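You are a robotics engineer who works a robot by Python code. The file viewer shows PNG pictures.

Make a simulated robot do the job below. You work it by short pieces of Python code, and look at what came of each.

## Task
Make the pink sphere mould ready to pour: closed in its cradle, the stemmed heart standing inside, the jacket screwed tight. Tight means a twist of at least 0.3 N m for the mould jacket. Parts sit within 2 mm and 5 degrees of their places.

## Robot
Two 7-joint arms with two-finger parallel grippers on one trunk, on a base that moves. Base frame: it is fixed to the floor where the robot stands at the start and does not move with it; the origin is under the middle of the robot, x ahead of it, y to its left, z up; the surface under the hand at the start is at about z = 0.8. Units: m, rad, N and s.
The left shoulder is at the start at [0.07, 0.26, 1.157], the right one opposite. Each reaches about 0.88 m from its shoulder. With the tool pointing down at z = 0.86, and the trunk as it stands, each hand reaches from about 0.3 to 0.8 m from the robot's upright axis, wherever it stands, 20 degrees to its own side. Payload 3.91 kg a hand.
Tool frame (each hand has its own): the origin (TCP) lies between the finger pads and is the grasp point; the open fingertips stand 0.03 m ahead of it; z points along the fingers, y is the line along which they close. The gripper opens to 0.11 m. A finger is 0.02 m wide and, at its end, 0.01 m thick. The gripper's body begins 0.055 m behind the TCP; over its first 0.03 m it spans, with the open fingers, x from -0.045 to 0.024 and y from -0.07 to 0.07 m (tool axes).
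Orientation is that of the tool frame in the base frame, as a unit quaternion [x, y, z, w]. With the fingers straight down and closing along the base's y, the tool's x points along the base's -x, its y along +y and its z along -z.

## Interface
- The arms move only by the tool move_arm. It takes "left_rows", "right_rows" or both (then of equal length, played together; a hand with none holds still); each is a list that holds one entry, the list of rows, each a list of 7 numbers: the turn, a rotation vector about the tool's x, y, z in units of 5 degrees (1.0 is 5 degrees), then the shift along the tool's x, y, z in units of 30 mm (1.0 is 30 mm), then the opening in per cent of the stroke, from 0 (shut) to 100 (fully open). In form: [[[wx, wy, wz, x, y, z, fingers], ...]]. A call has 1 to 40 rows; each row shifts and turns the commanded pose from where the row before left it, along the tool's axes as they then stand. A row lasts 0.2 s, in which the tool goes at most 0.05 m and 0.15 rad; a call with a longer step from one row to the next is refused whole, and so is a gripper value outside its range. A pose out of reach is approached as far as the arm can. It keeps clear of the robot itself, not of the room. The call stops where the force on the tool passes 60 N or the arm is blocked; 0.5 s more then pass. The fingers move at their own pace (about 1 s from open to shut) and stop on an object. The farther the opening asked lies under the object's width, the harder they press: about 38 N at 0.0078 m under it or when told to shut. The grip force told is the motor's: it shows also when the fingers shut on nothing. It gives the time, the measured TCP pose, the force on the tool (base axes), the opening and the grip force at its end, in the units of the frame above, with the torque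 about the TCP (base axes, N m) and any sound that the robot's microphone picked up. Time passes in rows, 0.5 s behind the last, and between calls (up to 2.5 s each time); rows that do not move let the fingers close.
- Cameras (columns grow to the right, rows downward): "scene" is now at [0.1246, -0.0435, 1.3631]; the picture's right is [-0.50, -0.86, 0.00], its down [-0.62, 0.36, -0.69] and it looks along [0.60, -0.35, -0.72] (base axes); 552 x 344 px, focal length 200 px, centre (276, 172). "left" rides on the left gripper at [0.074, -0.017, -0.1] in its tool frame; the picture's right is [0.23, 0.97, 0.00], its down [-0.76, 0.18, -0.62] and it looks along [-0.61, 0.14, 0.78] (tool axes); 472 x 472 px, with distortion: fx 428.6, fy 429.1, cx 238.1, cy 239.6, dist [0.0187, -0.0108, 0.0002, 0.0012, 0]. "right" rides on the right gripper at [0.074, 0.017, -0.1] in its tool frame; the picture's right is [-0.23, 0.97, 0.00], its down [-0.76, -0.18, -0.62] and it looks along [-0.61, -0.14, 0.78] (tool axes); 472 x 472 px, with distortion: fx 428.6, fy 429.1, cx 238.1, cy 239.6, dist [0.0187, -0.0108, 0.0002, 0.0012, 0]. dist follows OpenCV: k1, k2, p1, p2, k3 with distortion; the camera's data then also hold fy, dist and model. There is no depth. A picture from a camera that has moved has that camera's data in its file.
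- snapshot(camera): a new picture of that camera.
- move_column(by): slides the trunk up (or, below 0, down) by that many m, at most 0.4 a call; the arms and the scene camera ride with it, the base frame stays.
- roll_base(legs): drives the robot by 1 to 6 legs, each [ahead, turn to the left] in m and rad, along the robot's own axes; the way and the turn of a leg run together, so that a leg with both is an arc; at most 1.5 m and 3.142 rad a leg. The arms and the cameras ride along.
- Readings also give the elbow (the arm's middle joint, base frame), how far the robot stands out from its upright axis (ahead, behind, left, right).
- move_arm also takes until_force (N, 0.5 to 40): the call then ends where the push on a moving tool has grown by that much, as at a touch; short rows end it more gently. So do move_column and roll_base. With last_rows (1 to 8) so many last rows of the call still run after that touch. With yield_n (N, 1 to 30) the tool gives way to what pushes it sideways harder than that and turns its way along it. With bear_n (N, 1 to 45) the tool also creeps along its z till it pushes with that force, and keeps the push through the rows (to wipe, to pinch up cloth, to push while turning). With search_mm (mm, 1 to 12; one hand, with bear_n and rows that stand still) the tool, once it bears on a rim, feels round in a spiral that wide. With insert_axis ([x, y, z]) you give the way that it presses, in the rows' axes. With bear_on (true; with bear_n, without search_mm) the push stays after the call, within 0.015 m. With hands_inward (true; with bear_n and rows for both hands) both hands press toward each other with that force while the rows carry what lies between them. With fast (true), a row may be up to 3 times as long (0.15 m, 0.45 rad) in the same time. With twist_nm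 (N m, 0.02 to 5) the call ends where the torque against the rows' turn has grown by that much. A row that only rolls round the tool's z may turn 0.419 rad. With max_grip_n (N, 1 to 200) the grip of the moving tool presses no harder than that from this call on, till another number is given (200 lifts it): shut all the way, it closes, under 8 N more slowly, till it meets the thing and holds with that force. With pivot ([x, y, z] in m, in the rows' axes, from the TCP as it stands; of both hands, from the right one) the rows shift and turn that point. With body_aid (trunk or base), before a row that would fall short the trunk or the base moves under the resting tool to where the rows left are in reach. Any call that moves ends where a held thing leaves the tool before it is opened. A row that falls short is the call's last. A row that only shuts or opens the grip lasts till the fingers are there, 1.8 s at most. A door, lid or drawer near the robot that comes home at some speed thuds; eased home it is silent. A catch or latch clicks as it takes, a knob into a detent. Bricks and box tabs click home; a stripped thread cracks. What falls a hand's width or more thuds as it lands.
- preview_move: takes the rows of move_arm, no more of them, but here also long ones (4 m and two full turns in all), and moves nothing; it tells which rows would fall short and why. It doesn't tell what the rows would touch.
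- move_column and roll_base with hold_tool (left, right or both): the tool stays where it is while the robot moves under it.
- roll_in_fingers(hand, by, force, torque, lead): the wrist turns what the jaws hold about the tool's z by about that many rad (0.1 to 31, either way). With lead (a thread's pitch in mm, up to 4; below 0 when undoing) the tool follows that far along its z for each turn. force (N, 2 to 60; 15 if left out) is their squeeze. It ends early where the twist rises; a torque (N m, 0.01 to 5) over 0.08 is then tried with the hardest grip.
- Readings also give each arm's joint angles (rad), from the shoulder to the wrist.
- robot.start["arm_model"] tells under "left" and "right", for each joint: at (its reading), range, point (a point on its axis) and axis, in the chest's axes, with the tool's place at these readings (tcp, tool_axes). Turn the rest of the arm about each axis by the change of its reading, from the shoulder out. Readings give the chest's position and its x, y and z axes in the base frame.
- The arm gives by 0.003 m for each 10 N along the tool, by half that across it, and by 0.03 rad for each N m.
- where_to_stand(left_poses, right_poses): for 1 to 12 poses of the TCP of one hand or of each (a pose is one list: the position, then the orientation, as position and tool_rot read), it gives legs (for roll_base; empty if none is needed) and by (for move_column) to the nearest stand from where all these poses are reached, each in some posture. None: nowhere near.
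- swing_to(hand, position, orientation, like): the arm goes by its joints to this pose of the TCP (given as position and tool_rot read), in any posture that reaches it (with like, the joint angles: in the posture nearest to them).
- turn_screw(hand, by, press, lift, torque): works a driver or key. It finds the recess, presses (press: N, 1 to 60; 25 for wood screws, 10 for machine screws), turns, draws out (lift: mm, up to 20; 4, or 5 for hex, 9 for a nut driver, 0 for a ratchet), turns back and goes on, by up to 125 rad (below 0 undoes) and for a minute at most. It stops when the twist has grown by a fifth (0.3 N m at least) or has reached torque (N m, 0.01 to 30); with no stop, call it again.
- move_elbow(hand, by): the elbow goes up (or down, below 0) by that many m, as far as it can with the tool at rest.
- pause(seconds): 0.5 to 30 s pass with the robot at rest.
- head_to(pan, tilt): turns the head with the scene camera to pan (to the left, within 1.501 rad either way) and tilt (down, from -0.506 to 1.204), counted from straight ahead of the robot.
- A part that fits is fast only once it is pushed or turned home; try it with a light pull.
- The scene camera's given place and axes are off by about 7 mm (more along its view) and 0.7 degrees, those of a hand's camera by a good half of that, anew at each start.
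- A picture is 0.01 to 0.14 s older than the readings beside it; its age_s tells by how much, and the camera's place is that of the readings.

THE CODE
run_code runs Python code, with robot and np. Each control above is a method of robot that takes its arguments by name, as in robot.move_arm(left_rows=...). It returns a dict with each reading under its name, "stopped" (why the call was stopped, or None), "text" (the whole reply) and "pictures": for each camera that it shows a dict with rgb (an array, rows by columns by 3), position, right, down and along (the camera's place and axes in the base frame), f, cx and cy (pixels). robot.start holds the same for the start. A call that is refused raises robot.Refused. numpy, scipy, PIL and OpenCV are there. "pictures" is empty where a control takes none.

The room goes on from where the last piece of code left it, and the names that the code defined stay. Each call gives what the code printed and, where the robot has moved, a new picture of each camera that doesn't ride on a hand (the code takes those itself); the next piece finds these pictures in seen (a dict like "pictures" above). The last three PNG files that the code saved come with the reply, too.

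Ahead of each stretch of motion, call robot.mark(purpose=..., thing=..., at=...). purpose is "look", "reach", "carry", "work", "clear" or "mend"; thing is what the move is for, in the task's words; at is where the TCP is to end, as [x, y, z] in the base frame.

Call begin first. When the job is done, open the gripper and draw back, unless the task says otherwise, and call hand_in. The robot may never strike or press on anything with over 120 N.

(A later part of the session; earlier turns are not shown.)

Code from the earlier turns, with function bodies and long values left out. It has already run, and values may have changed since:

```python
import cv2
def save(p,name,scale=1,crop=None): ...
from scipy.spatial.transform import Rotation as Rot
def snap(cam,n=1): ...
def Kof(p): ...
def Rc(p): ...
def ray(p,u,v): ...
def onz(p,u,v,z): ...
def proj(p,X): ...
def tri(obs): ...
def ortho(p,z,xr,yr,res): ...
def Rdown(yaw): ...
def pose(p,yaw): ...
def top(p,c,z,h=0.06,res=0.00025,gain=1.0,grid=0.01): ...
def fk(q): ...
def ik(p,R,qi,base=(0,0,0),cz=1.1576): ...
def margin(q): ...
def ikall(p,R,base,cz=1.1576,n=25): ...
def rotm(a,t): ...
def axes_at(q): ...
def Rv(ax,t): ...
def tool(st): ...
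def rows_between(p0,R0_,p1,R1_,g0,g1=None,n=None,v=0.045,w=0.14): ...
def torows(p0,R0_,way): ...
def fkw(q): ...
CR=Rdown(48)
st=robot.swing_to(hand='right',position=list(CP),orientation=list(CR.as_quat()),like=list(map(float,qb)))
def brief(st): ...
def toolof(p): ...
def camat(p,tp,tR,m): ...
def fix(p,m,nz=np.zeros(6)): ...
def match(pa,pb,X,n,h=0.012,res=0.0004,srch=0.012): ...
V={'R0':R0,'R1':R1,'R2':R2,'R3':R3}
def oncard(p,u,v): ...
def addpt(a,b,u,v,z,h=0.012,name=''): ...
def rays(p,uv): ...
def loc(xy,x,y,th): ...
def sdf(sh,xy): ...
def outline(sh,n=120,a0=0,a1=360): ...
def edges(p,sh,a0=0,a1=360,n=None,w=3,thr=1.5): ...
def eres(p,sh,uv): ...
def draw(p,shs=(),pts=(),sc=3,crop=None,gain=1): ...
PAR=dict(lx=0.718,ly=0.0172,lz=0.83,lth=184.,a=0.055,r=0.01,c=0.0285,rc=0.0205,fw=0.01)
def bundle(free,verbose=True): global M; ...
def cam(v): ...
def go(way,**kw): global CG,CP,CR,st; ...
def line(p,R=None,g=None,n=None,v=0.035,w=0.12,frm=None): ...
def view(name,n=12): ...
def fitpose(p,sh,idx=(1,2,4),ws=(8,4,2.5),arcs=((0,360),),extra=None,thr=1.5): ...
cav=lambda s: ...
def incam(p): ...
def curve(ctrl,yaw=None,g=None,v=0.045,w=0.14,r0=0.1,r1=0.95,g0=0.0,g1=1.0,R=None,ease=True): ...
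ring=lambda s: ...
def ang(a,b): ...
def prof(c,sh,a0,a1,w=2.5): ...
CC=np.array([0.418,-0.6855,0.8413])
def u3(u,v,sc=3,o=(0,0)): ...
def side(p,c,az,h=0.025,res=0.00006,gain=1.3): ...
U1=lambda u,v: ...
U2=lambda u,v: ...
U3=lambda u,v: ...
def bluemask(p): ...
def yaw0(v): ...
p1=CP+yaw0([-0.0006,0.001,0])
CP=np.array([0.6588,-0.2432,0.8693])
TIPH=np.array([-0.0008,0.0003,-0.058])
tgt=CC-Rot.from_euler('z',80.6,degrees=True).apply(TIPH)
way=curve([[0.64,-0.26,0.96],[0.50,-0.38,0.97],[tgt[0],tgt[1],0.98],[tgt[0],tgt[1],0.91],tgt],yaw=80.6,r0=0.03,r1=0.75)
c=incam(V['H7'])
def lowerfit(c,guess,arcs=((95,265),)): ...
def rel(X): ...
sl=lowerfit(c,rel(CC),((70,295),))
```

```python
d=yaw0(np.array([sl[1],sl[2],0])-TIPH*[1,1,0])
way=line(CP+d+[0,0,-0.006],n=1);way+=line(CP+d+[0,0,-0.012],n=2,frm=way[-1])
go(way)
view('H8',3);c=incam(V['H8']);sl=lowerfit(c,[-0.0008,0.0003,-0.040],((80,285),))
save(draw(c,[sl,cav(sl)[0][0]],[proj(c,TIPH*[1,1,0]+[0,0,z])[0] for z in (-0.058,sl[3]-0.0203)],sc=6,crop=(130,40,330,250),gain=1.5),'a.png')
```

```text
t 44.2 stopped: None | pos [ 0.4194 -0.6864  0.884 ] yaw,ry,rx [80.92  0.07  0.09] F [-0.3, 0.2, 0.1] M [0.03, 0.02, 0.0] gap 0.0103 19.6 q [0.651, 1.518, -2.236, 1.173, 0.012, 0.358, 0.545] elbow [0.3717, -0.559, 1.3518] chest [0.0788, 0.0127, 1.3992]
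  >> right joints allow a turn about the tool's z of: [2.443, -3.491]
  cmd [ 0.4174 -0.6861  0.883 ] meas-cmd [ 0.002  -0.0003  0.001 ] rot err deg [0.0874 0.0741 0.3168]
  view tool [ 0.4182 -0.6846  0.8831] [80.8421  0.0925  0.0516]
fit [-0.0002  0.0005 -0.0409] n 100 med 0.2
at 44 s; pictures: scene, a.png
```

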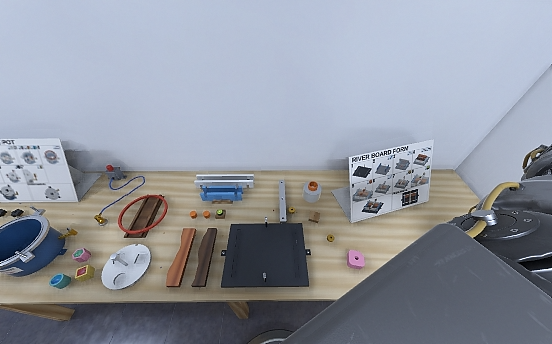

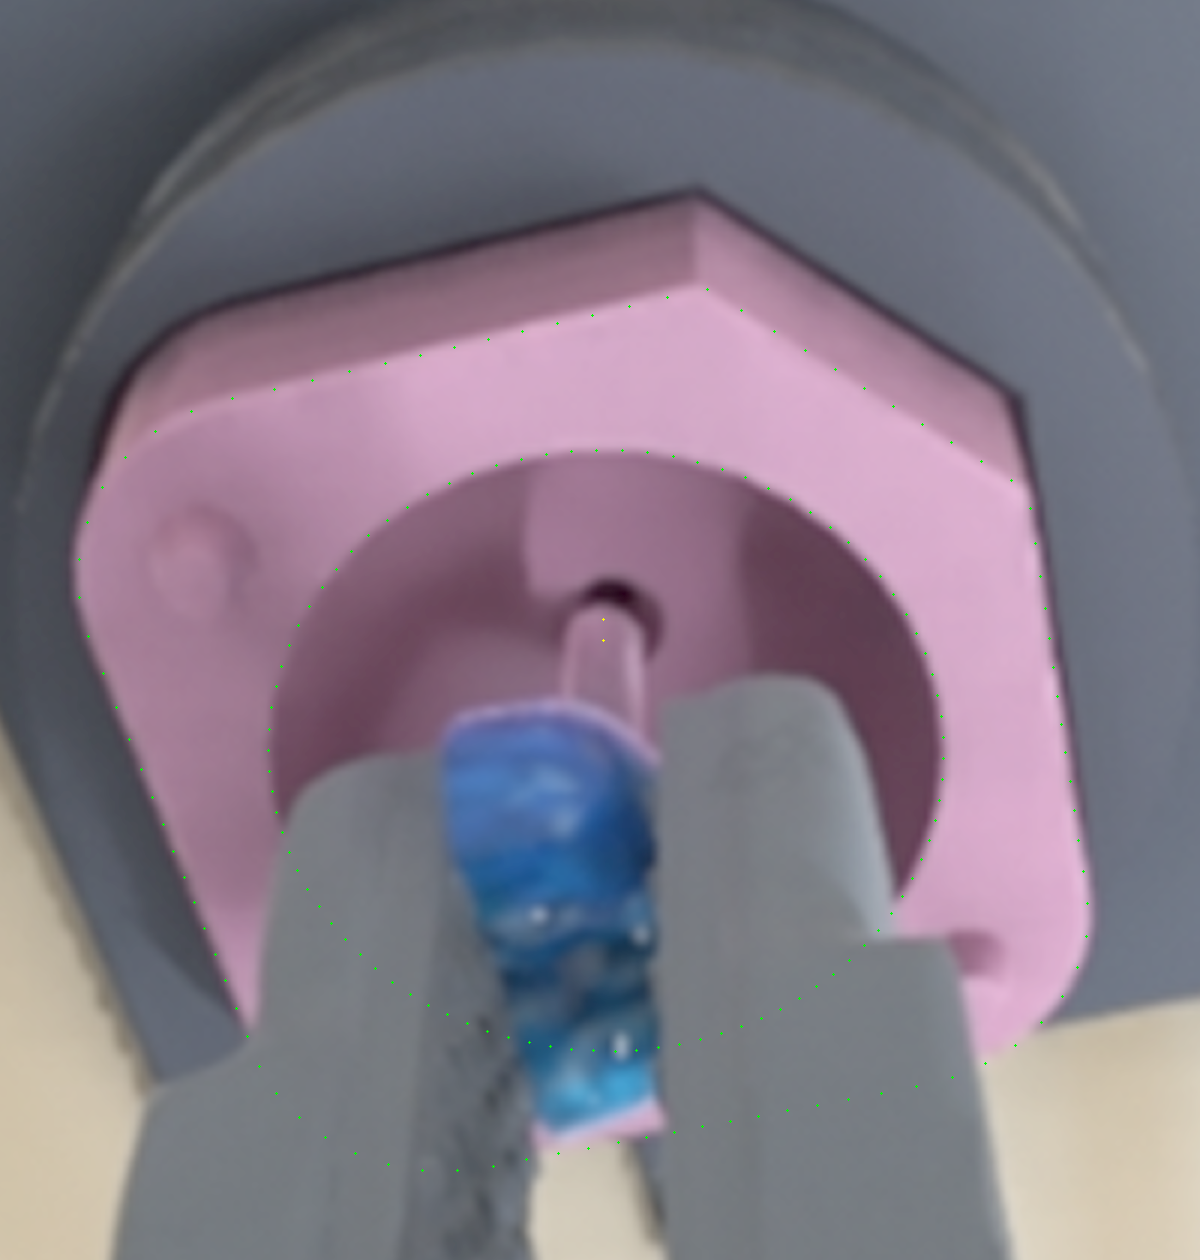

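```python
d=yaw0([0.0005,0.0003,0])
way=line(CP+d+[0,0,-0.001],n=1);way+=line(CP+d+[0,0,-0.016],n=10,frm=way[-1])
go(way,until_force=5)
view('H9',3);c=incam(V['H9']);sl=lowerfit(c,[-0.0008,0.0003,0.8425-tool(st)[0][2]],((100,265),))
save(draw(c,[sl,cav(sl)[0][0]],[proj(c,TIPH*[1,1,0]+[0,0,z])[0] for z in (-0.058,sl[3]-0.0203)],sc=6,crop=(130,60,330,270),gain=1.5),'a.png')
```

```text
t 46.7 stopped: stopped in row 10 (right hand): the force on the tool changed by as much as was asked; the commanded pose now lies on the row's line, as far along as the tool got | pos [ 0.4176 -0.6875  0.8742] yaw,ry,rx [80.92  0.07  0.09] F [-0.1, -0.4, 0.4] M [-0.03, -0.01, 0.0] gap 0.0103 20.0 q [0.613, 1.487, -2.243, 1.136, 0.059, 0.367, 0.581] elbow [0.375, -0.5548, 1.342] chest [0.0787, 0.0129, 1.3991]
  >> right joints allow a turn about the tool's z of: [2.443, -3.665]
  >> stopped in row 10 (right hand): the force on the tool changed by as much as was asked; the commanded pose now lies on the row's line, as far along as the tool got
  cmd [ 0.4172 -0.6856  0.867 ] meas-cmd [ 0.0004 -0.0019  0.0072] rot err deg [0.0874 0.0741 0.3168]
  view tool [ 0.4173 -0.6866  0.8732] [80.7009  0.1749  0.0629]
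fit [ 0.0007  0.0001 -0.0322] n 81 med 0.18
at 47 s; pictures: scene, a.png
```

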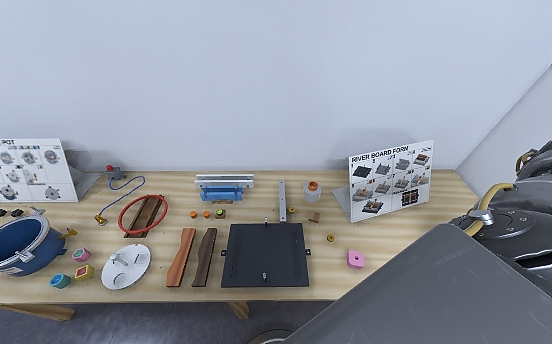

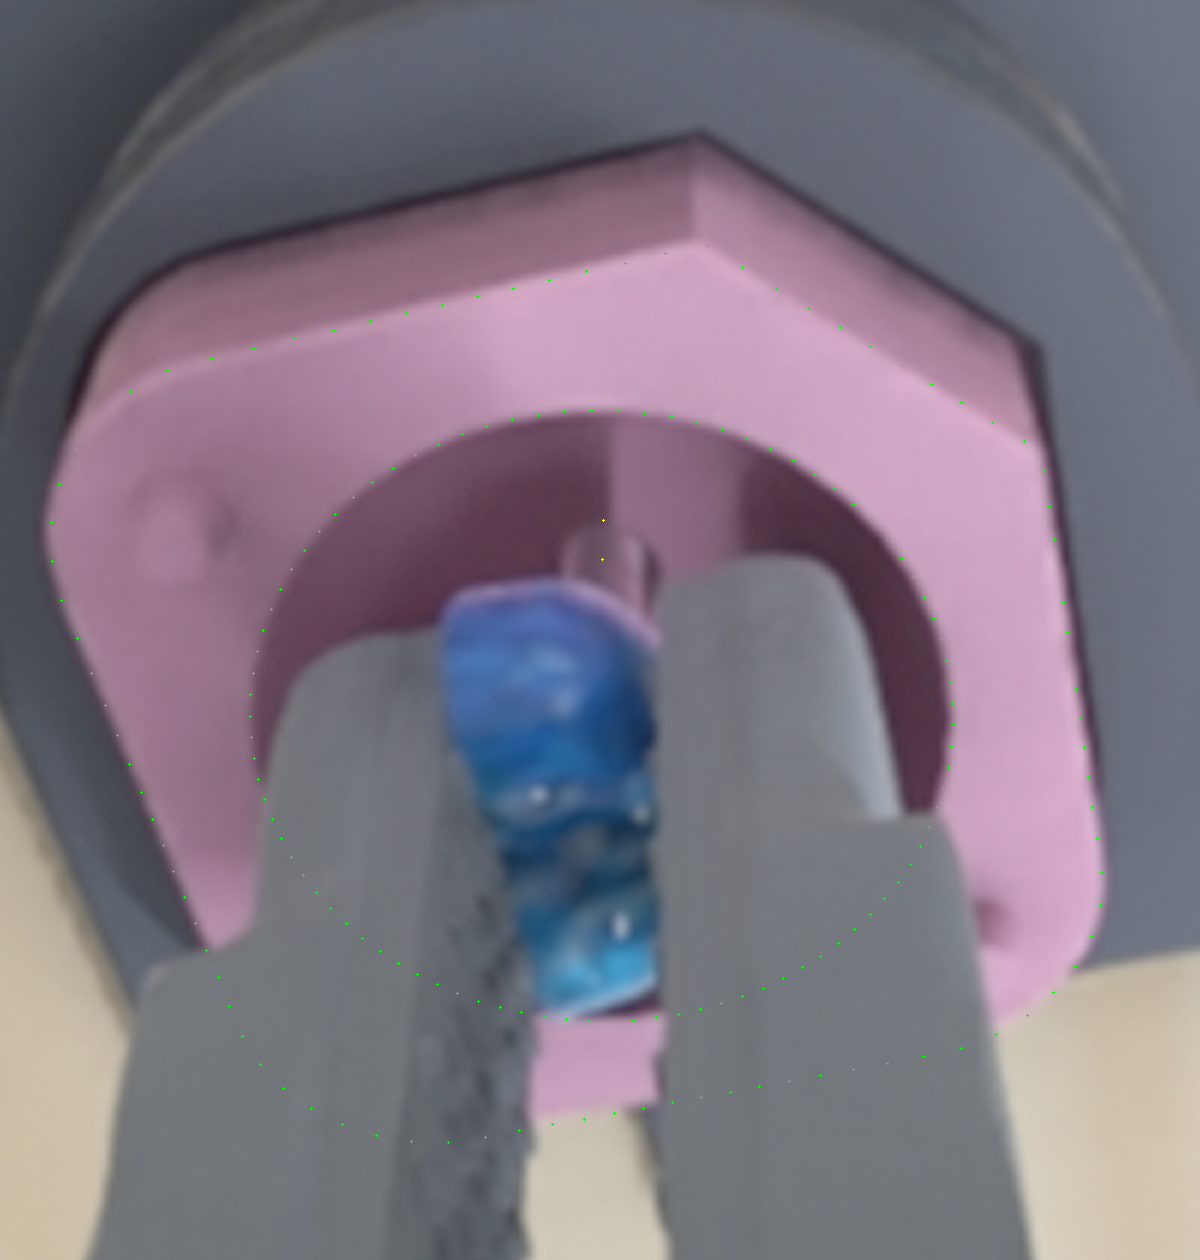

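```python
CP=np.array([0.4174,-0.687,0.8737])
robot.mark(purpose='work',thing='stemmed heart',at=[0.4175,-0.686,0.872])
d=yaw0([0.0008,0.0,0])
way=line(CP+d+[0,0,-0.0005],n=1);way+=line(CP+d+[0,0,-0.005],n=4,frm=way[-1])
go(way)
view('H10',3);c=incam(V['H10']);sl=lowerfit(c,sl[1:4],((100,265),))
def shift(a,b,box):
    A=a['rgb'][box[1]:box[3],box[0]:box[2]].astype(np.float32);m=14;B=b['rgb'][box[1]-m:box[3]+m,box[0]-m:box[2]+m].astype(np.float32)
    A=cv2.resize(A,None,fx=5,fy=5,interpolation=cv2.INTER_CUBIC);B=cv2.resize(B,None,fx=5,fy=5,interpolation=cv2.INTER_CUBIC)
    _,mx,_,l=cv2.minMaxLoc(cv2.matchTemplate(B,A,cv2.TM_CCOEFF_NORMED));return np.array(l)/5-m,round(mx,2)
print('heart in hand',shift(V['H8'],V['H9'],(216,165,236,210)),shift(V['H8'],V['H10'],(216,165,236,210)))
save(draw(c,[sl,cav(sl)[0][0]],sc=6,crop=(130,60,330,270),gain=1.5),'a.png')
```

```text
t 47.9 stopped: None | pos [ 0.4188 -0.6861  0.8752] yaw,ry,rx [80.76  0.03 -0.32] F [-0.3, -1.0, 7.4] M [-0.07, 0.0, -0.03] gap 0.0102 19.8 q [0.611, 1.484, -2.239, 1.136, 0.059, 0.36, 0.583] elbow [0.3758, -0.5577, 1.3402] chest [0.078, 0.0154, 1.3983]
  >> right joints allow a turn about the tool's z of: [2.443, -3.665]
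  cmd [ 0.4175 -0.6862  0.8687] meas-cmd [0.0013 0.0001 0.0065] rot err deg [-0.3229  0.0266  0.1553]
  view tool [ 0.4173 -0.6844  0.8747] [80.7905 -0.0663 -0.2849]
fit [ 0.0001 -0.     -0.0324] n 81 med 0.19
heart in hand (array([0., 0.]), 1.0) (array([0., 0.]), 0.99)
at 48 s; pictures: scene, a.png
```

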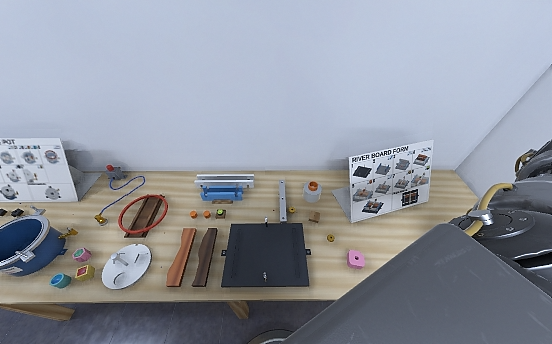

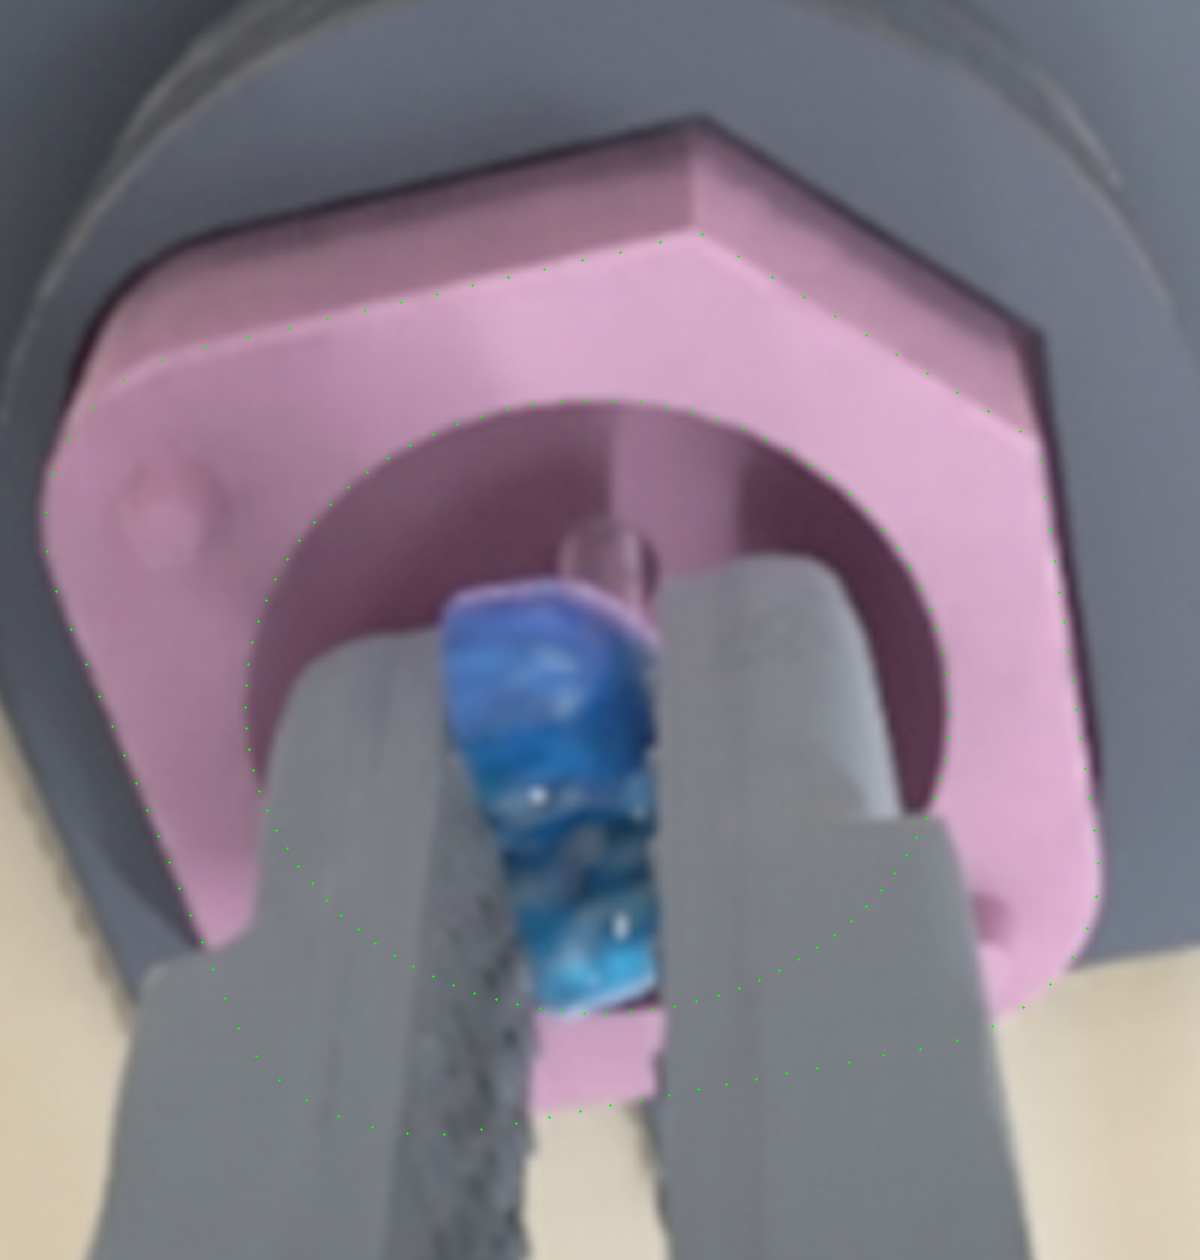

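```python
c=incam(V['R7']);o=(205,140);
im1=draw(c,[('ci',-0.0007,-0.0003,-0.0225-0.0203,0.0037)],sc=16,crop=(205,140,255,190),gain=1.6)
def circ(im,c,sh,o,sc,col):
    uv=(proj(c,outline(sh,60)[0])-o+0.5)*sc-0.5
    for a in uv: cv2.circle(im,(int(a[0]),int(a[1])),1,col,-1)
im1=np.ascontiguousarray(im1)
for dz,col in ((0.026,(255,255,0)),(0.029,(0,255,255))): circ(im1,c,('ci',-0.0007,-0.0003,-0.0225-dz,0.0026),o,16,col)
c=incam(V['H6']);hb=onz(c,*u3(636,534,7,(140,50)),-0.0808);print(hb);o=(205,110)
im2=np.ascontiguousarray(draw(c,[('ci',hb[0],hb[1],hb[2],0.003)],sc=16,crop=(205,110,255,160),gain=2.5))
for dz,col in ((0.007,(255,255,0)),(0.010,(0,255,255))): circ(im2,c,('ci',hb[0],hb[1],hb[2]-dz,0.003),o,16,col)
save(np.hstack([im1,im2]),'a.png')
```

```text
[ 0.0005 -0.0001 -0.0808]
at 48 s; pictures: a.png
```

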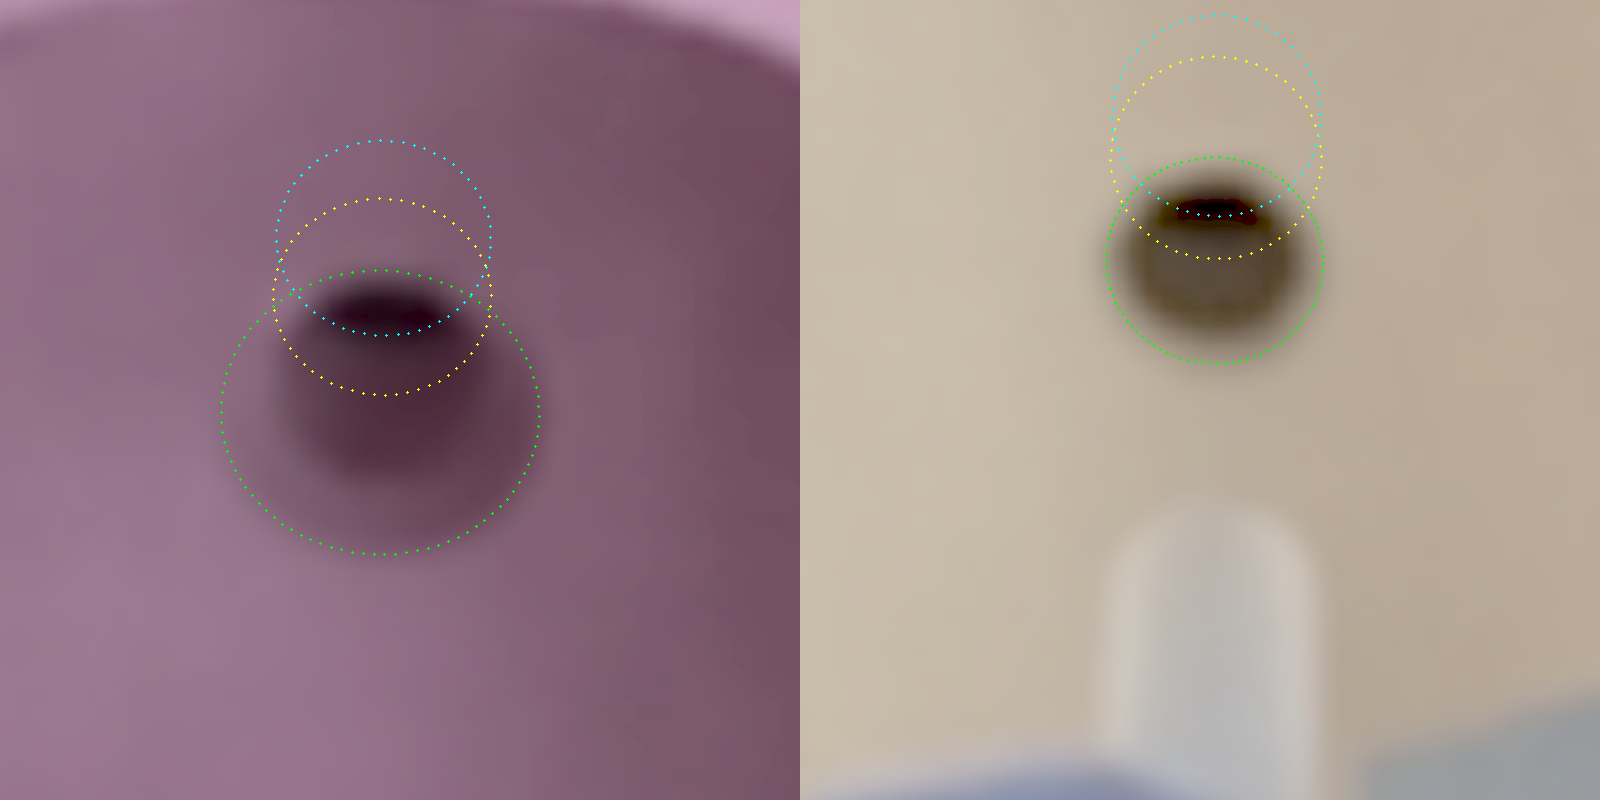

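```python
go(line(CP+[0,0,-0.005],n=4),max_grip_n=30)
view('H11',3);c=incam(V['H11']);sl=lowerfit(c,sl[1:4],((100,265),))
print('heart in hand',shift(V['H8'],V['H11'],(216,165,236,210)))
save(draw(c,[sl,cav(sl)[0][0]],sc=6,crop=(130,60,330,270),gain=1.5),'a.png')
```

```text
t 49.0 stopped: None | pos [ 0.4186 -0.686   0.875 ] yaw,ry,rx [80.67 -0.21 -0.42] F [-0.4, 1.0, 19.9] M [0.05, 0.01, 0.03] gap 0.0101 28.8 q [0.599, 1.477, -2.239, 1.126, 0.073, 0.363, 0.593] elbow [0.3752, -0.5538, 1.3403] chest [0.0765, 0.0173, 1.3989]
  >> right joints allow a turn about the tool's z of: [2.443, -3.665]
  cmd [ 0.4175 -0.6862  0.8637] meas-cmd [0.0011 0.0002 0.0113] rot err deg [-0.4239 -0.2091  0.0679]
  view tool [ 0.4181 -0.6849  0.8736] [80.6571 -0.1928 -0.407 ]
fit [ 0.0001 -0.0002 -0.0323] n 81 med 0.2
heart in hand (array([0., 0.]), 0.99)
at 49 s; pictures: scene, a.png
```

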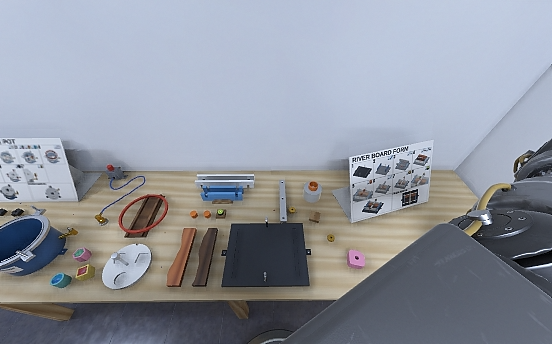

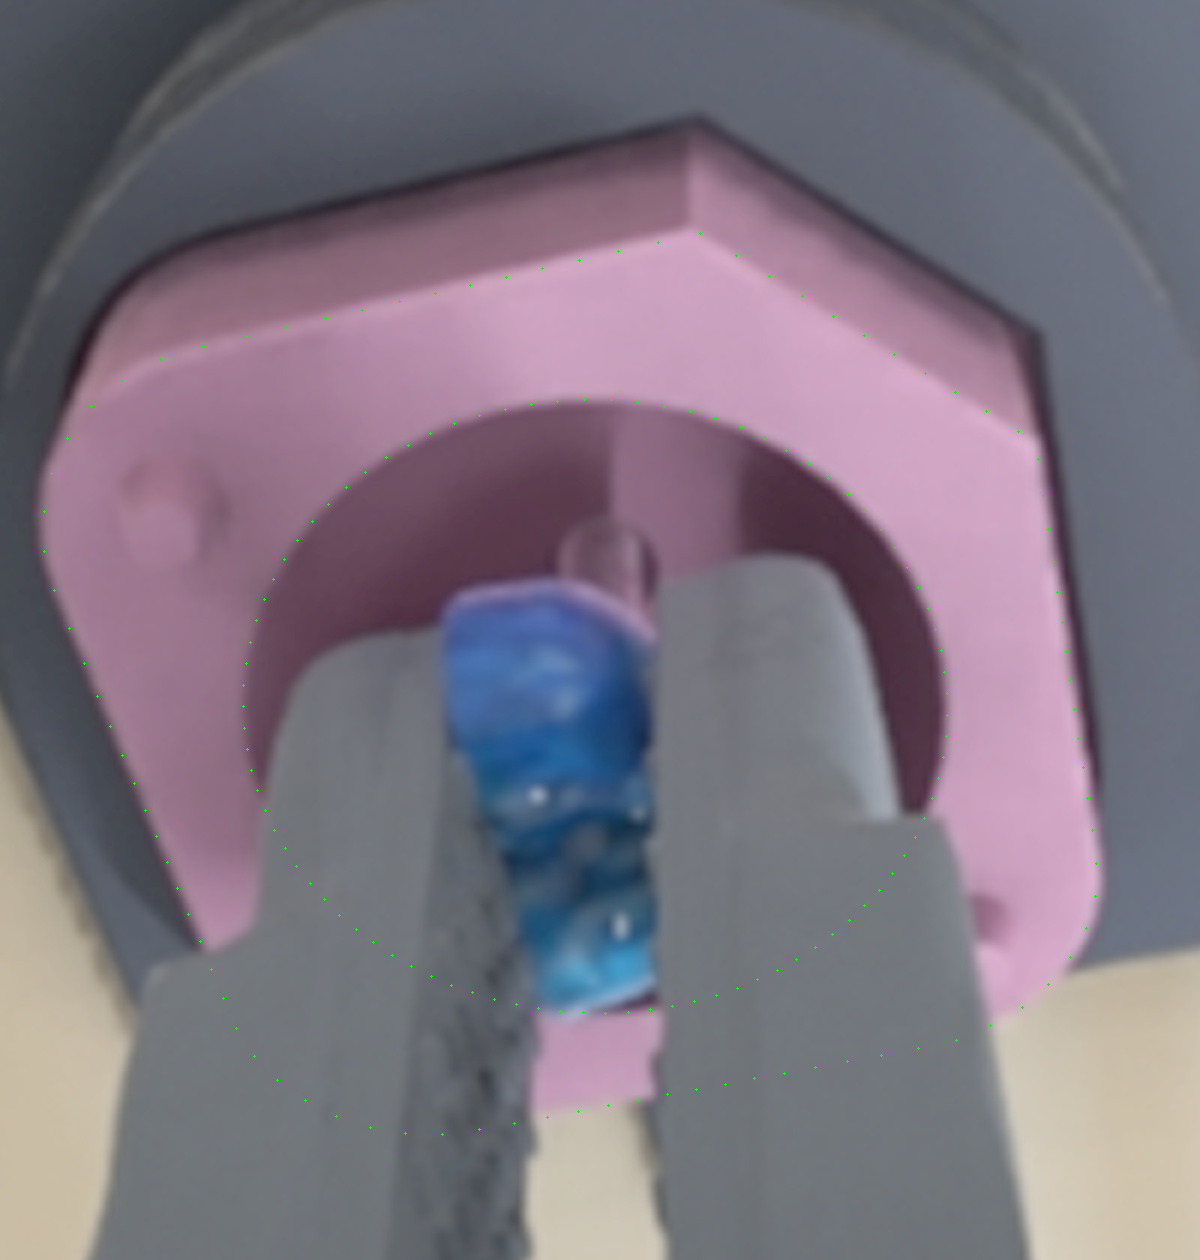

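```python
go(line(CP+[0,0,0.012],n=4))
view('H12',3);c=incam(V['H12']);sl2=lowerfit(c,sl[1:4],((100,265),))
print('heart in hand',shift(V['H8'],V['H12'],(216,165,236,210)))
for k in ('H11','H12'): fitpose(incam(V[k]),('ci',0,0,-0.047,PAR['cr']),idx=(1,2,3),arcs=((110,255),),ws=(5,3,2),thr=0.7)
save(np.hstack([draw(V[k],sc=4,crop=(120,40,340,270),gain=1.7) for k in ('H11','H12')]),'a.png')
```

```text
t 50.3 stopped: None | pos [ 0.4186 -0.6861  0.8785] yaw,ry,rx [80.67  0.03 -0.32] F [-0.2, 0.1, -0.5] M [0.0, 0.01, -0.03] gap 0.0101 29.0 q [0.621, 1.499, -2.229, 1.155, 0.037, 0.353, 0.564] elbow [0.3745, -0.5539, 1.3484] chest [0.0776, 0.0139, 1.3992]
  >> right joints allow a turn about the tool's z of: [2.443, -3.491]
  cmd [ 0.4175 -0.6862  0.8757] meas-cmd [0.0011 0.0001 0.0028] rot err deg [-0.3231  0.0266  0.0679]
  view tool [ 0.417  -0.6845  0.8772] [80.6875  0.0332 -0.3678]
fit [ 0.0003 -0.0001 -0.0351] n 80 med 0.21
heart in hand (array([0.2, 0. ]), 0.99)
fit [ 0.      0.0003 -0.0476] n 34 med 0.17
fit [ 0.      0.0005 -0.0501] n 35 med 0.19
at 50 s; pictures: scene, a.png
```

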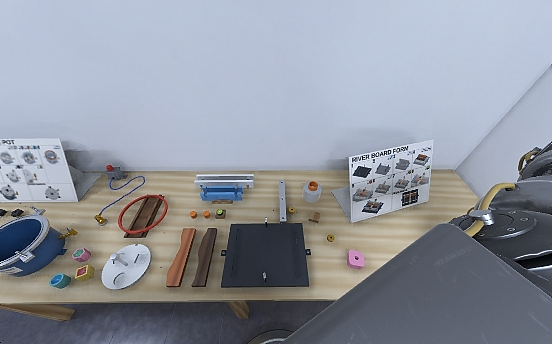

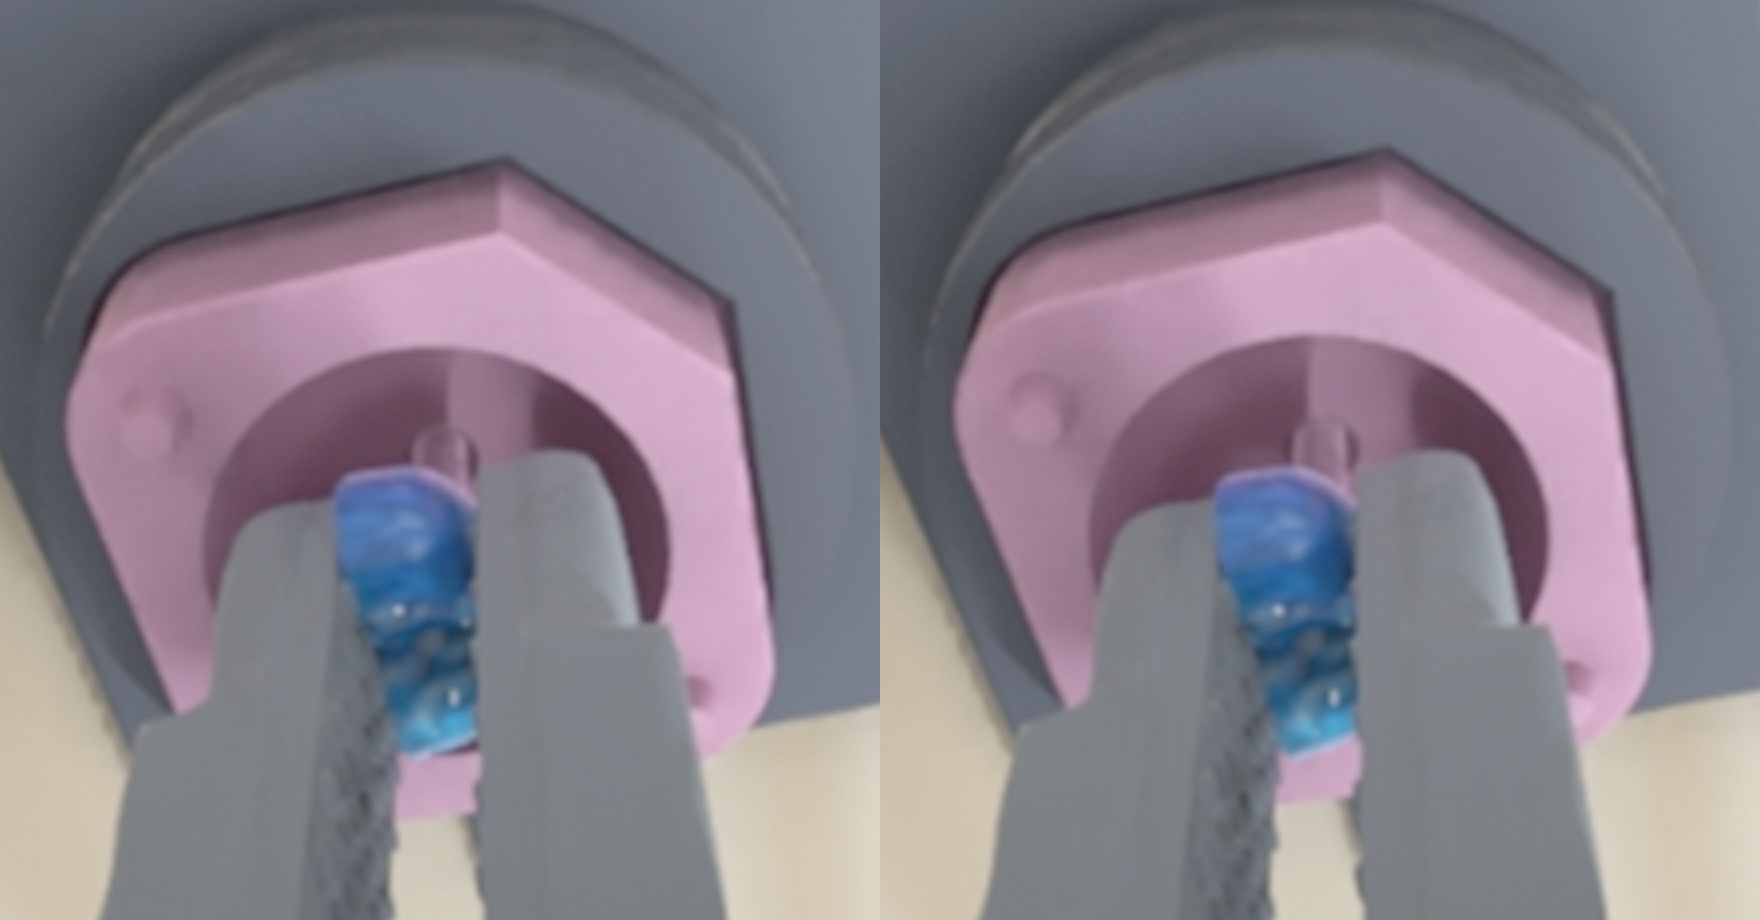

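```python
CP=np.array([0.4178,-0.6855,0.8775])
robot.mark(purpose='carry',thing='stemmed heart',at=[0.4178,-0.6855,0.8745])
go(line(CP+yaw0([0.0001,0.0001,-0.0038]),n=3))
view('H13',2);sl2=lowerfit(incam(V['H13']),sl[1:4],((100,265),))
if abs(sl2[3]+0.0323)<0.0006:
    robot.mark(purpose='clear',thing='stemmed heart',at=[0.4178,-0.6855,0.905])
    way=line(CP,g=0.026,n=1);way+=line(CP+[0,0,0.03],g=0.04,n=2,frm=way[-1])
    go(way)
    view('H14',3);c=incam(V['H14']);sl3=lowerfit(c,[0,0,-0.0615],((70,295),))
    save(draw(c,[sl3],[proj(c,[sl3[1],sl3[2],sl3[3]+z])[0] for z in np.arange(-0.02,0.016,0.005)],sc=7,crop=(140,40,320,220),gain=1.5),'a.png')
```

```text
t 51.2 stopped: None | pos [ 0.4179 -0.6861  0.8743] yaw,ry,rx [80.76 -0.06 -0.25] F [-1.7, -0.6, 3.5] M [-0.09, 0.08, 0.0] gap 0.0101 28.4 q [0.607, 1.487, -2.231, 1.141, 0.054, 0.358, 0.578] elbow [0.3742, -0.5534, 1.3414] chest [0.0773, 0.0142, 1.3993]
  >> right joints allow a turn about the tool's z of: [2.443, -3.665]
  cmd [ 0.4177 -0.6854  0.8737] meas-cmd [ 0.0002 -0.0007  0.0006] rot err deg [-0.2488 -0.0608  0.1553]
  view tool [ 0.4176 -0.6853  0.8754] [80.7675 -0.017  -0.0848]
fit [ 0.     -0.0001 -0.0323] n 80 med 0.22
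t 53.5 stopped: None | pos [ 0.4187 -0.6835  0.9045] yaw,ry,rx [80.83 -0.07 -0.09] F [0.3, 1.3, 0.6] M [0.01, 0.01, 0.01] gap 0.0403 0.0 q [0.688, 1.593, -2.166, 1.246, -0.099, 0.34, 0.461] elbow [0.3581, -0.5664, 1.3731] chest [0.0772, 0.0141, 1.3992]
  >> right joints allow a turn about the tool's z of: [2.443, -3.491]
  cmd [ 0.4177 -0.6854  0.9037] meas-cmd [0.001  0.0019 0.0008] rot err deg [-0.0874 -0.0742  0.2295]
  view tool [ 0.4188 -0.6829  0.9039] [80.8487 -0.002   0.0913]
fit [-0.0021 -0.0006 -0.0628] n 111 med 0.13
at 54 s; pictures: scene, a.png
```

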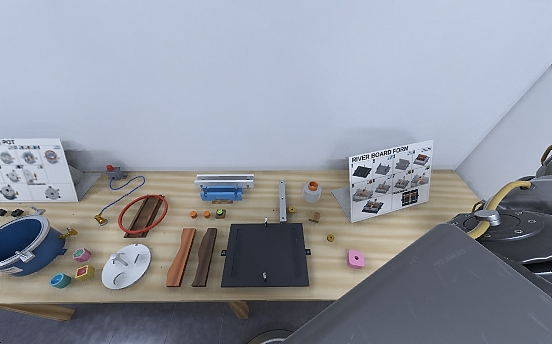

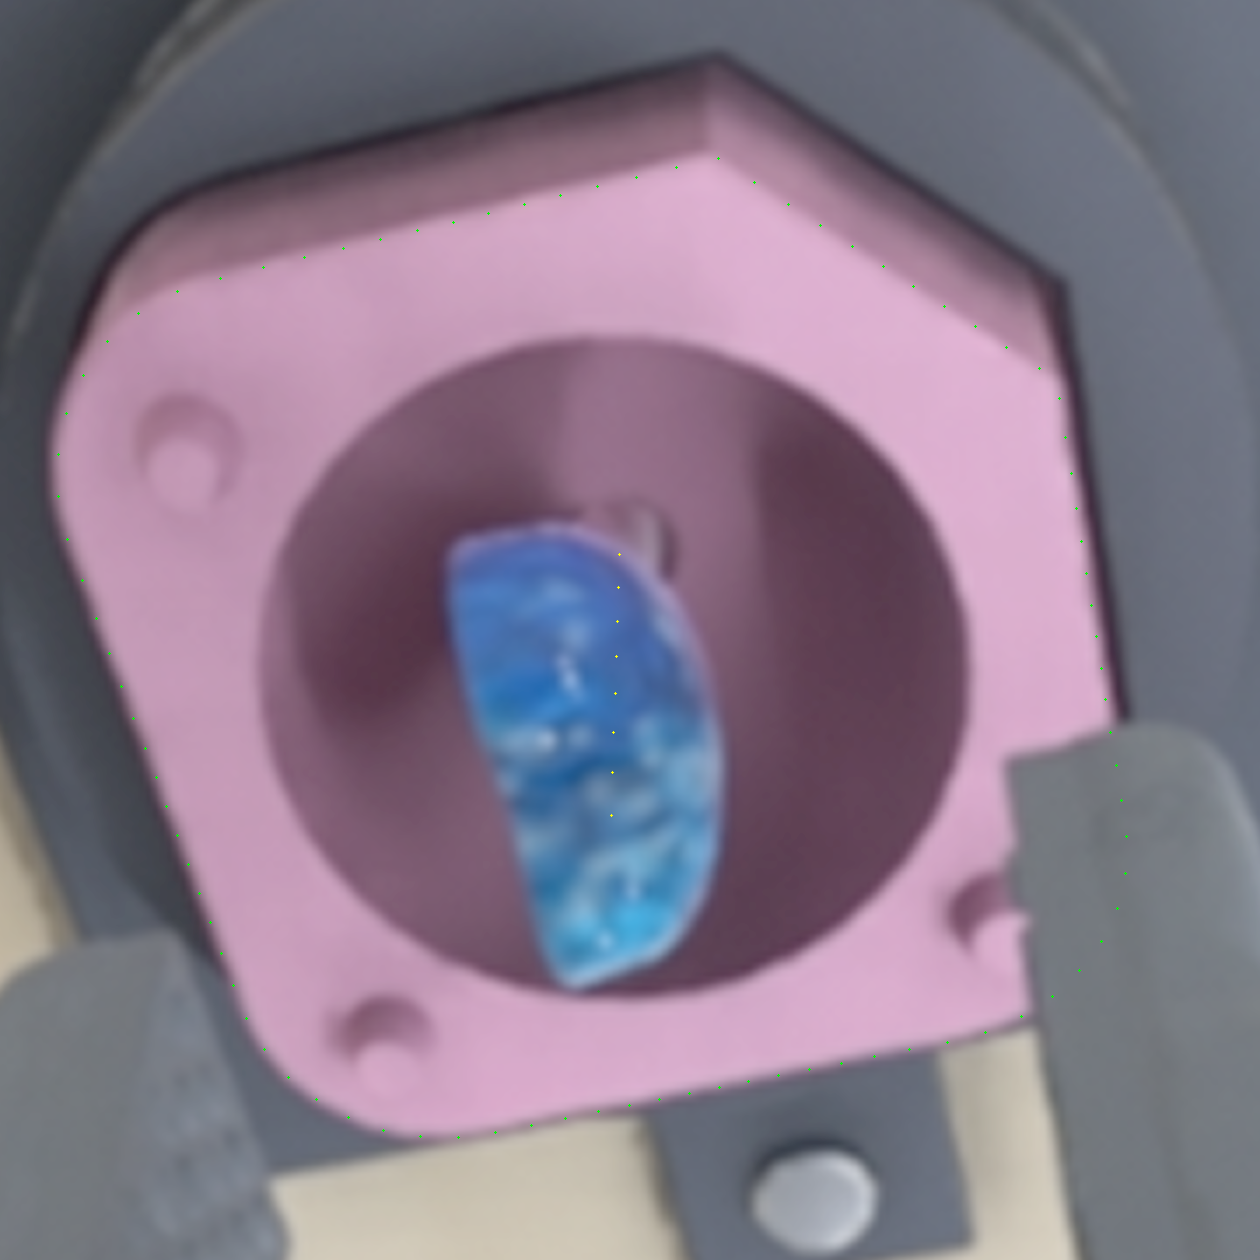

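```python
c13=incam(V['H13']);c14=incam(V['H14'])
for a,b,dz in [((563,697),(572,637),0.0134),((562,1015),(572,987),0.011),((450,597),(453,547),0.005)]:
    A=onz(c13,*u3(*a,6,(130,60)),sl2[3]+dz)-sl2[1:4];B=onz(c14,*u3(*b,7,(140,40)),sl3[3]+dz)-sl3[1:4];print(A,B,(B-A)*1000)
c=cam('R0');h=onz(c,379,54,0.829);print(h)
su=fitpose(c,('sq',h[0],h[1],0.829,-67,PAR['a'],PAR['r'],PAR['c']),idx=(1,2,4),ws=(3,2))
save(draw(c,[su],sc=7,crop=(320,0,440,110)),'a.png')
```

```text
[-0.0102  0.0008  0.0134] [-0.0097  0.0003  0.0134] [ 0.4823 -0.5888  0.    ]
[ 0.0118 -0.0048  0.011 ] [ 0.0122 -0.0054  0.011 ] [ 0.3746 -0.5808  0.    ]
[-0.013 -0.005  0.005] [-0.0126 -0.0059  0.005 ] [ 0.3821 -0.9056 -0.    ]
[ 0.4484 -0.3377  0.829 ]
fit [  0.4481  -0.3381 -66.0801] n 90 med 0.21
at 54 s; pictures: a.png
```

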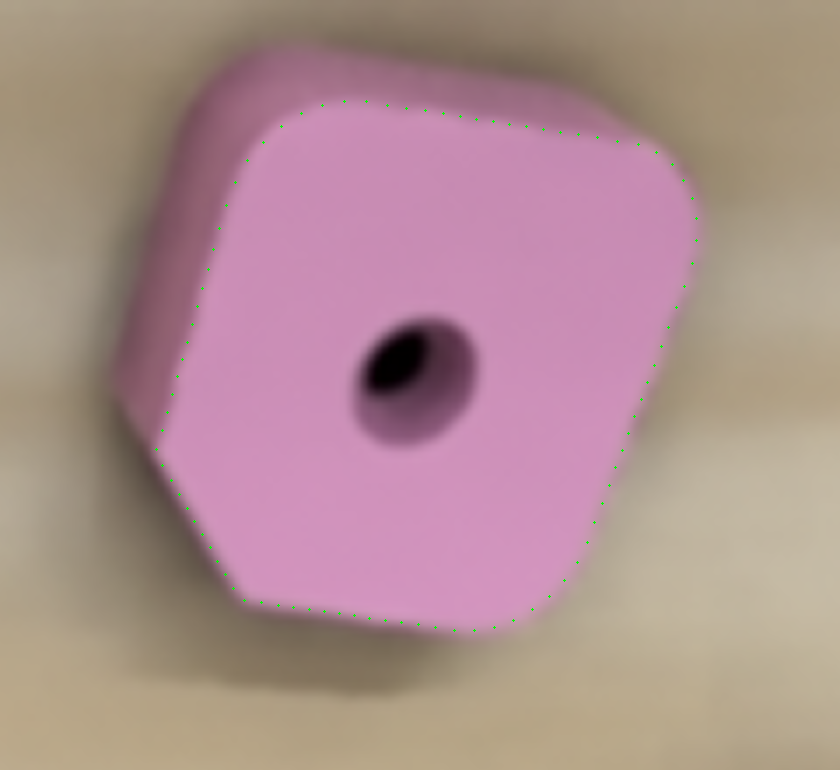

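```python
robot.mark(purpose='reach',thing='upper half of the pink sphere mould',at=[0.448,-0.338,0.842])
way=curve([[0.418,-0.68,0.95],[0.448,-0.35,0.95],[0.448,-0.338,0.878]],yaw=158.9,g=0.08,r0=0.04,r1=0.96,w=0.145)
print(len(way),robot.preview_move(right_rows=[torows(CP,CR,way)])['text'])
go(way)
a=snap('right');view('U1',3);print('change',np.abs(a['rgb'].astype(float)-V['U1']['rgb']).mean())
c=incam(V['U1']);su=fitpose(c,('sq',*rel(np.array([0.4481,-0.3381,0.829])),135,PAR['a'],PAR['r'],PAR['c']),idx=(1,2,3,4),ws=(10,5,2.5),thr=0.7)
save(draw(c,[su],sc=3),'a.png')
```

```text
12 every row is in reach
t 56.6 stopped: None | pos [ 0.448  -0.3379  0.8774] yaw,ry,rx [158.8   -0.18  -0.27] F [-0.1, -0.4, -0.1] M [0.0, 0.03, -0.04] gap 0.0809 0.0 q [0.668, 1.321, -1.676, 2.028, -0.691, -0.571, -0.405] elbow [0.4224, -0.5204, 1.3019] chest [0.0776, 0.0138, 1.3992]
  >> right joints allow a turn about the tool's z of: [3.316, -2.618]
  cmd [ 0.448 -0.338  0.878] meas-cmd [ 0.      0.0001 -0.0006] rot err deg [-0.2673 -0.1833 -0.1041]
  view tool [ 0.4464 -0.3365  0.8783] [158.712   -0.1371  -0.2652]
change 7.565018134156851
fit [  0.0002  -0.0002  -0.049  135.0229] n 90 med 0.36
at 57 s; pictures: scene, a.png
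```

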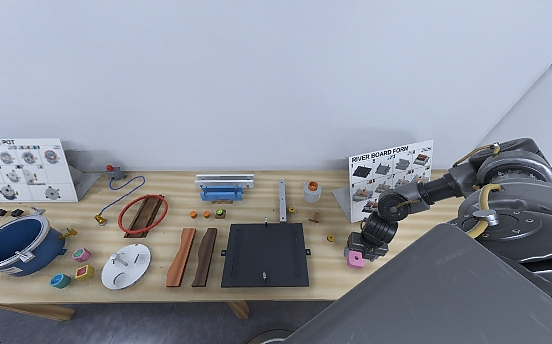

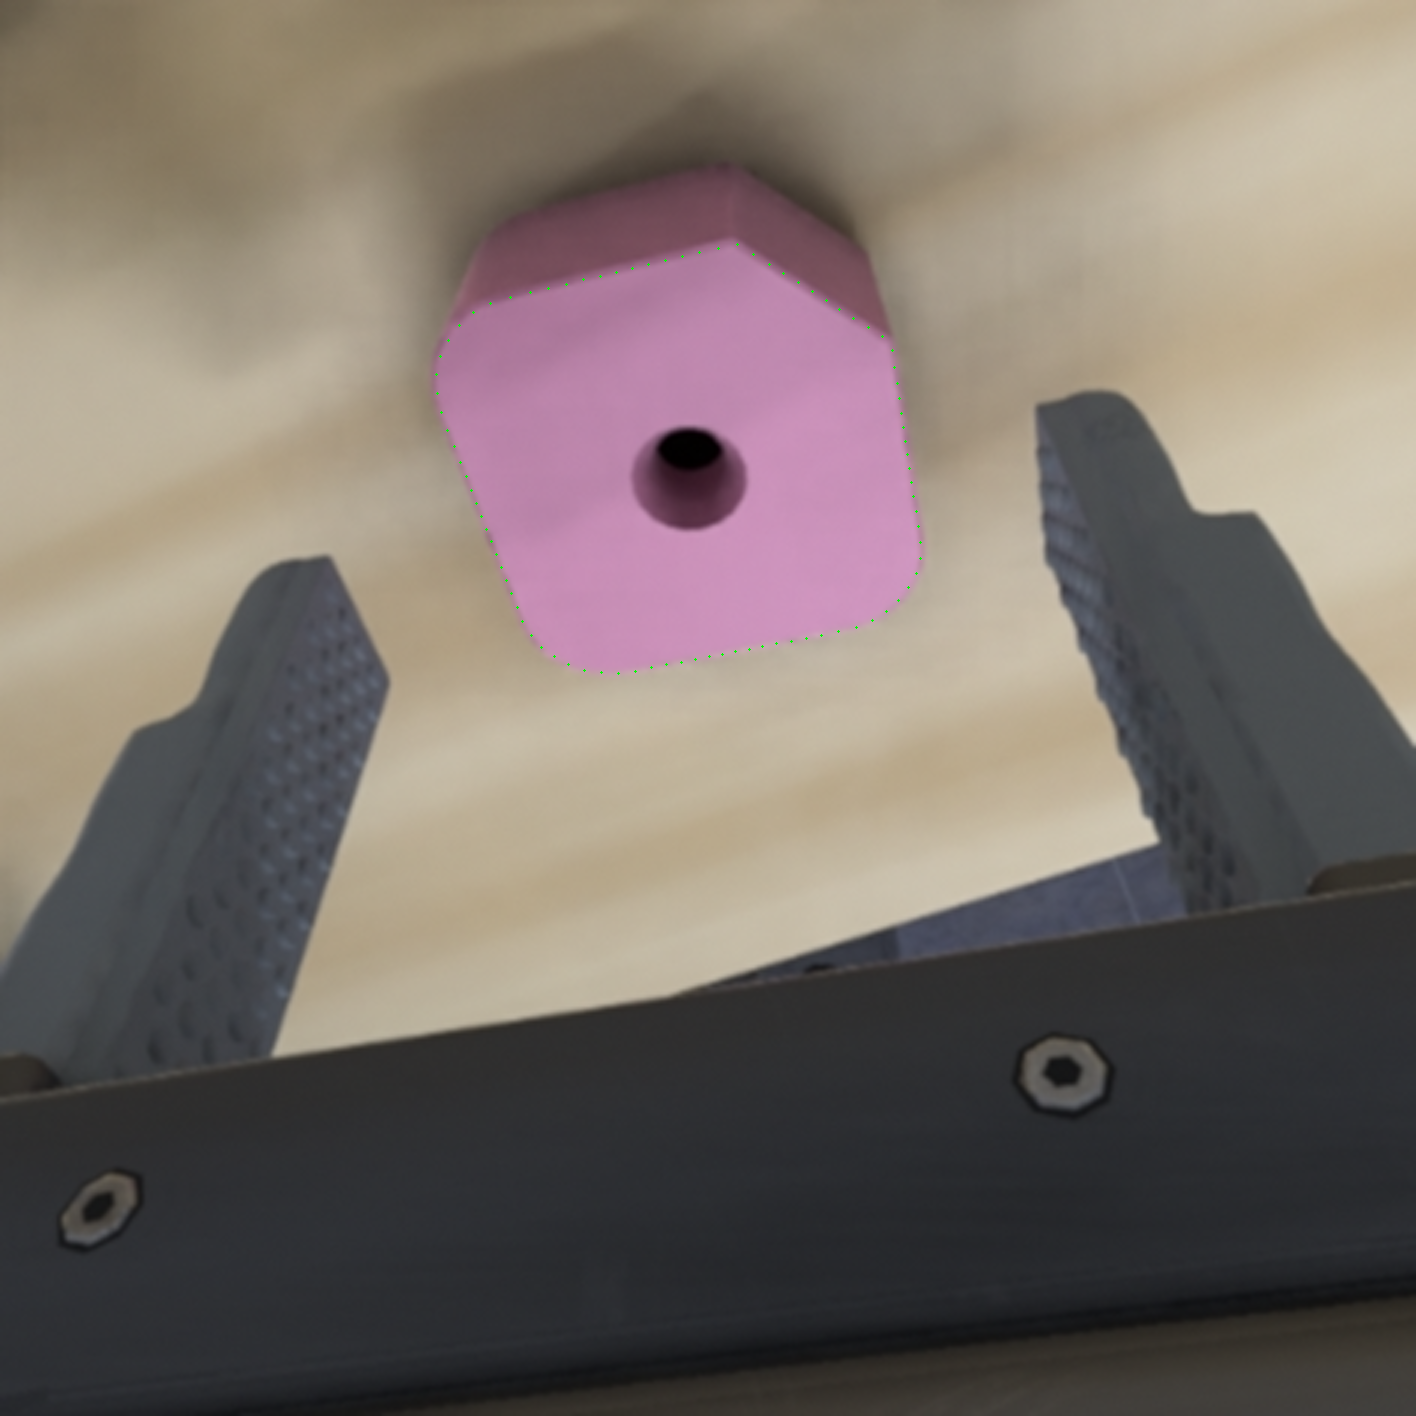

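```python
su=fitpose(incam(snap('right')),su,idx=(1,2,3,4),ws=(5,2.5),thr=0.7)
assert np.hypot(su[1],su[2])<0.002
p1=CP+[0,0,-0.035]
go(line(p1,g=0.072,n=2)+[(p1,CR,0.0)],max_grip_n=28)
view('U2',3);c=incam(V['U2']);su=fitpose(c,('sq',0,0,-0.014,135,PAR['a'],PAR['r'],PAR['c']),idx=(1,2,3,4),ws=(8,4,2.5),arcs=((-60,60),(112,250)),thr=0.7)
sub=fitpose(c,su[:3]+[su[3]-0.031]+su[4:],idx=(3,),arcs=((112,235),),thr=0.7)
save(draw(c,[su,sub],sc=4,crop=(90,50,380,340)),'a.png')
```

```text
fit [  0.0002  -0.0001  -0.0491 135.0436] n 90 med 0.33
t 59.0 stopped: None | pos [ 0.4474 -0.3396  0.8414] yaw,ry,rx [158.91   0.09   0.13] F [-0.8, -1.1, 0.1] M [0.04, 0.01, 0.0] gap 0.0558 22.7 q [0.609, 1.258, -1.686, 1.913, -0.593, -0.545, -0.48] elbow [0.4275, -0.509, 1.2776] chest [0.0776, 0.0138, 1.3992]
  >> right joints allow a turn about the tool's z of: [3.491, -2.618]
  cmd [ 0.448 -0.338  0.843] meas-cmd [-0.0006 -0.0016 -0.0016] rot err deg [0.1337 0.0917 0.0085]
  view tool [ 0.4472 -0.3375  0.8412] [158.8504   0.0322   0.1111]
fit [  0.0001  -0.0005  -0.012  134.729 ] n 60 med 0.17
fit [-0.0429] n 29 med 0.14
at 59 s; pictures: scene, a.png
```

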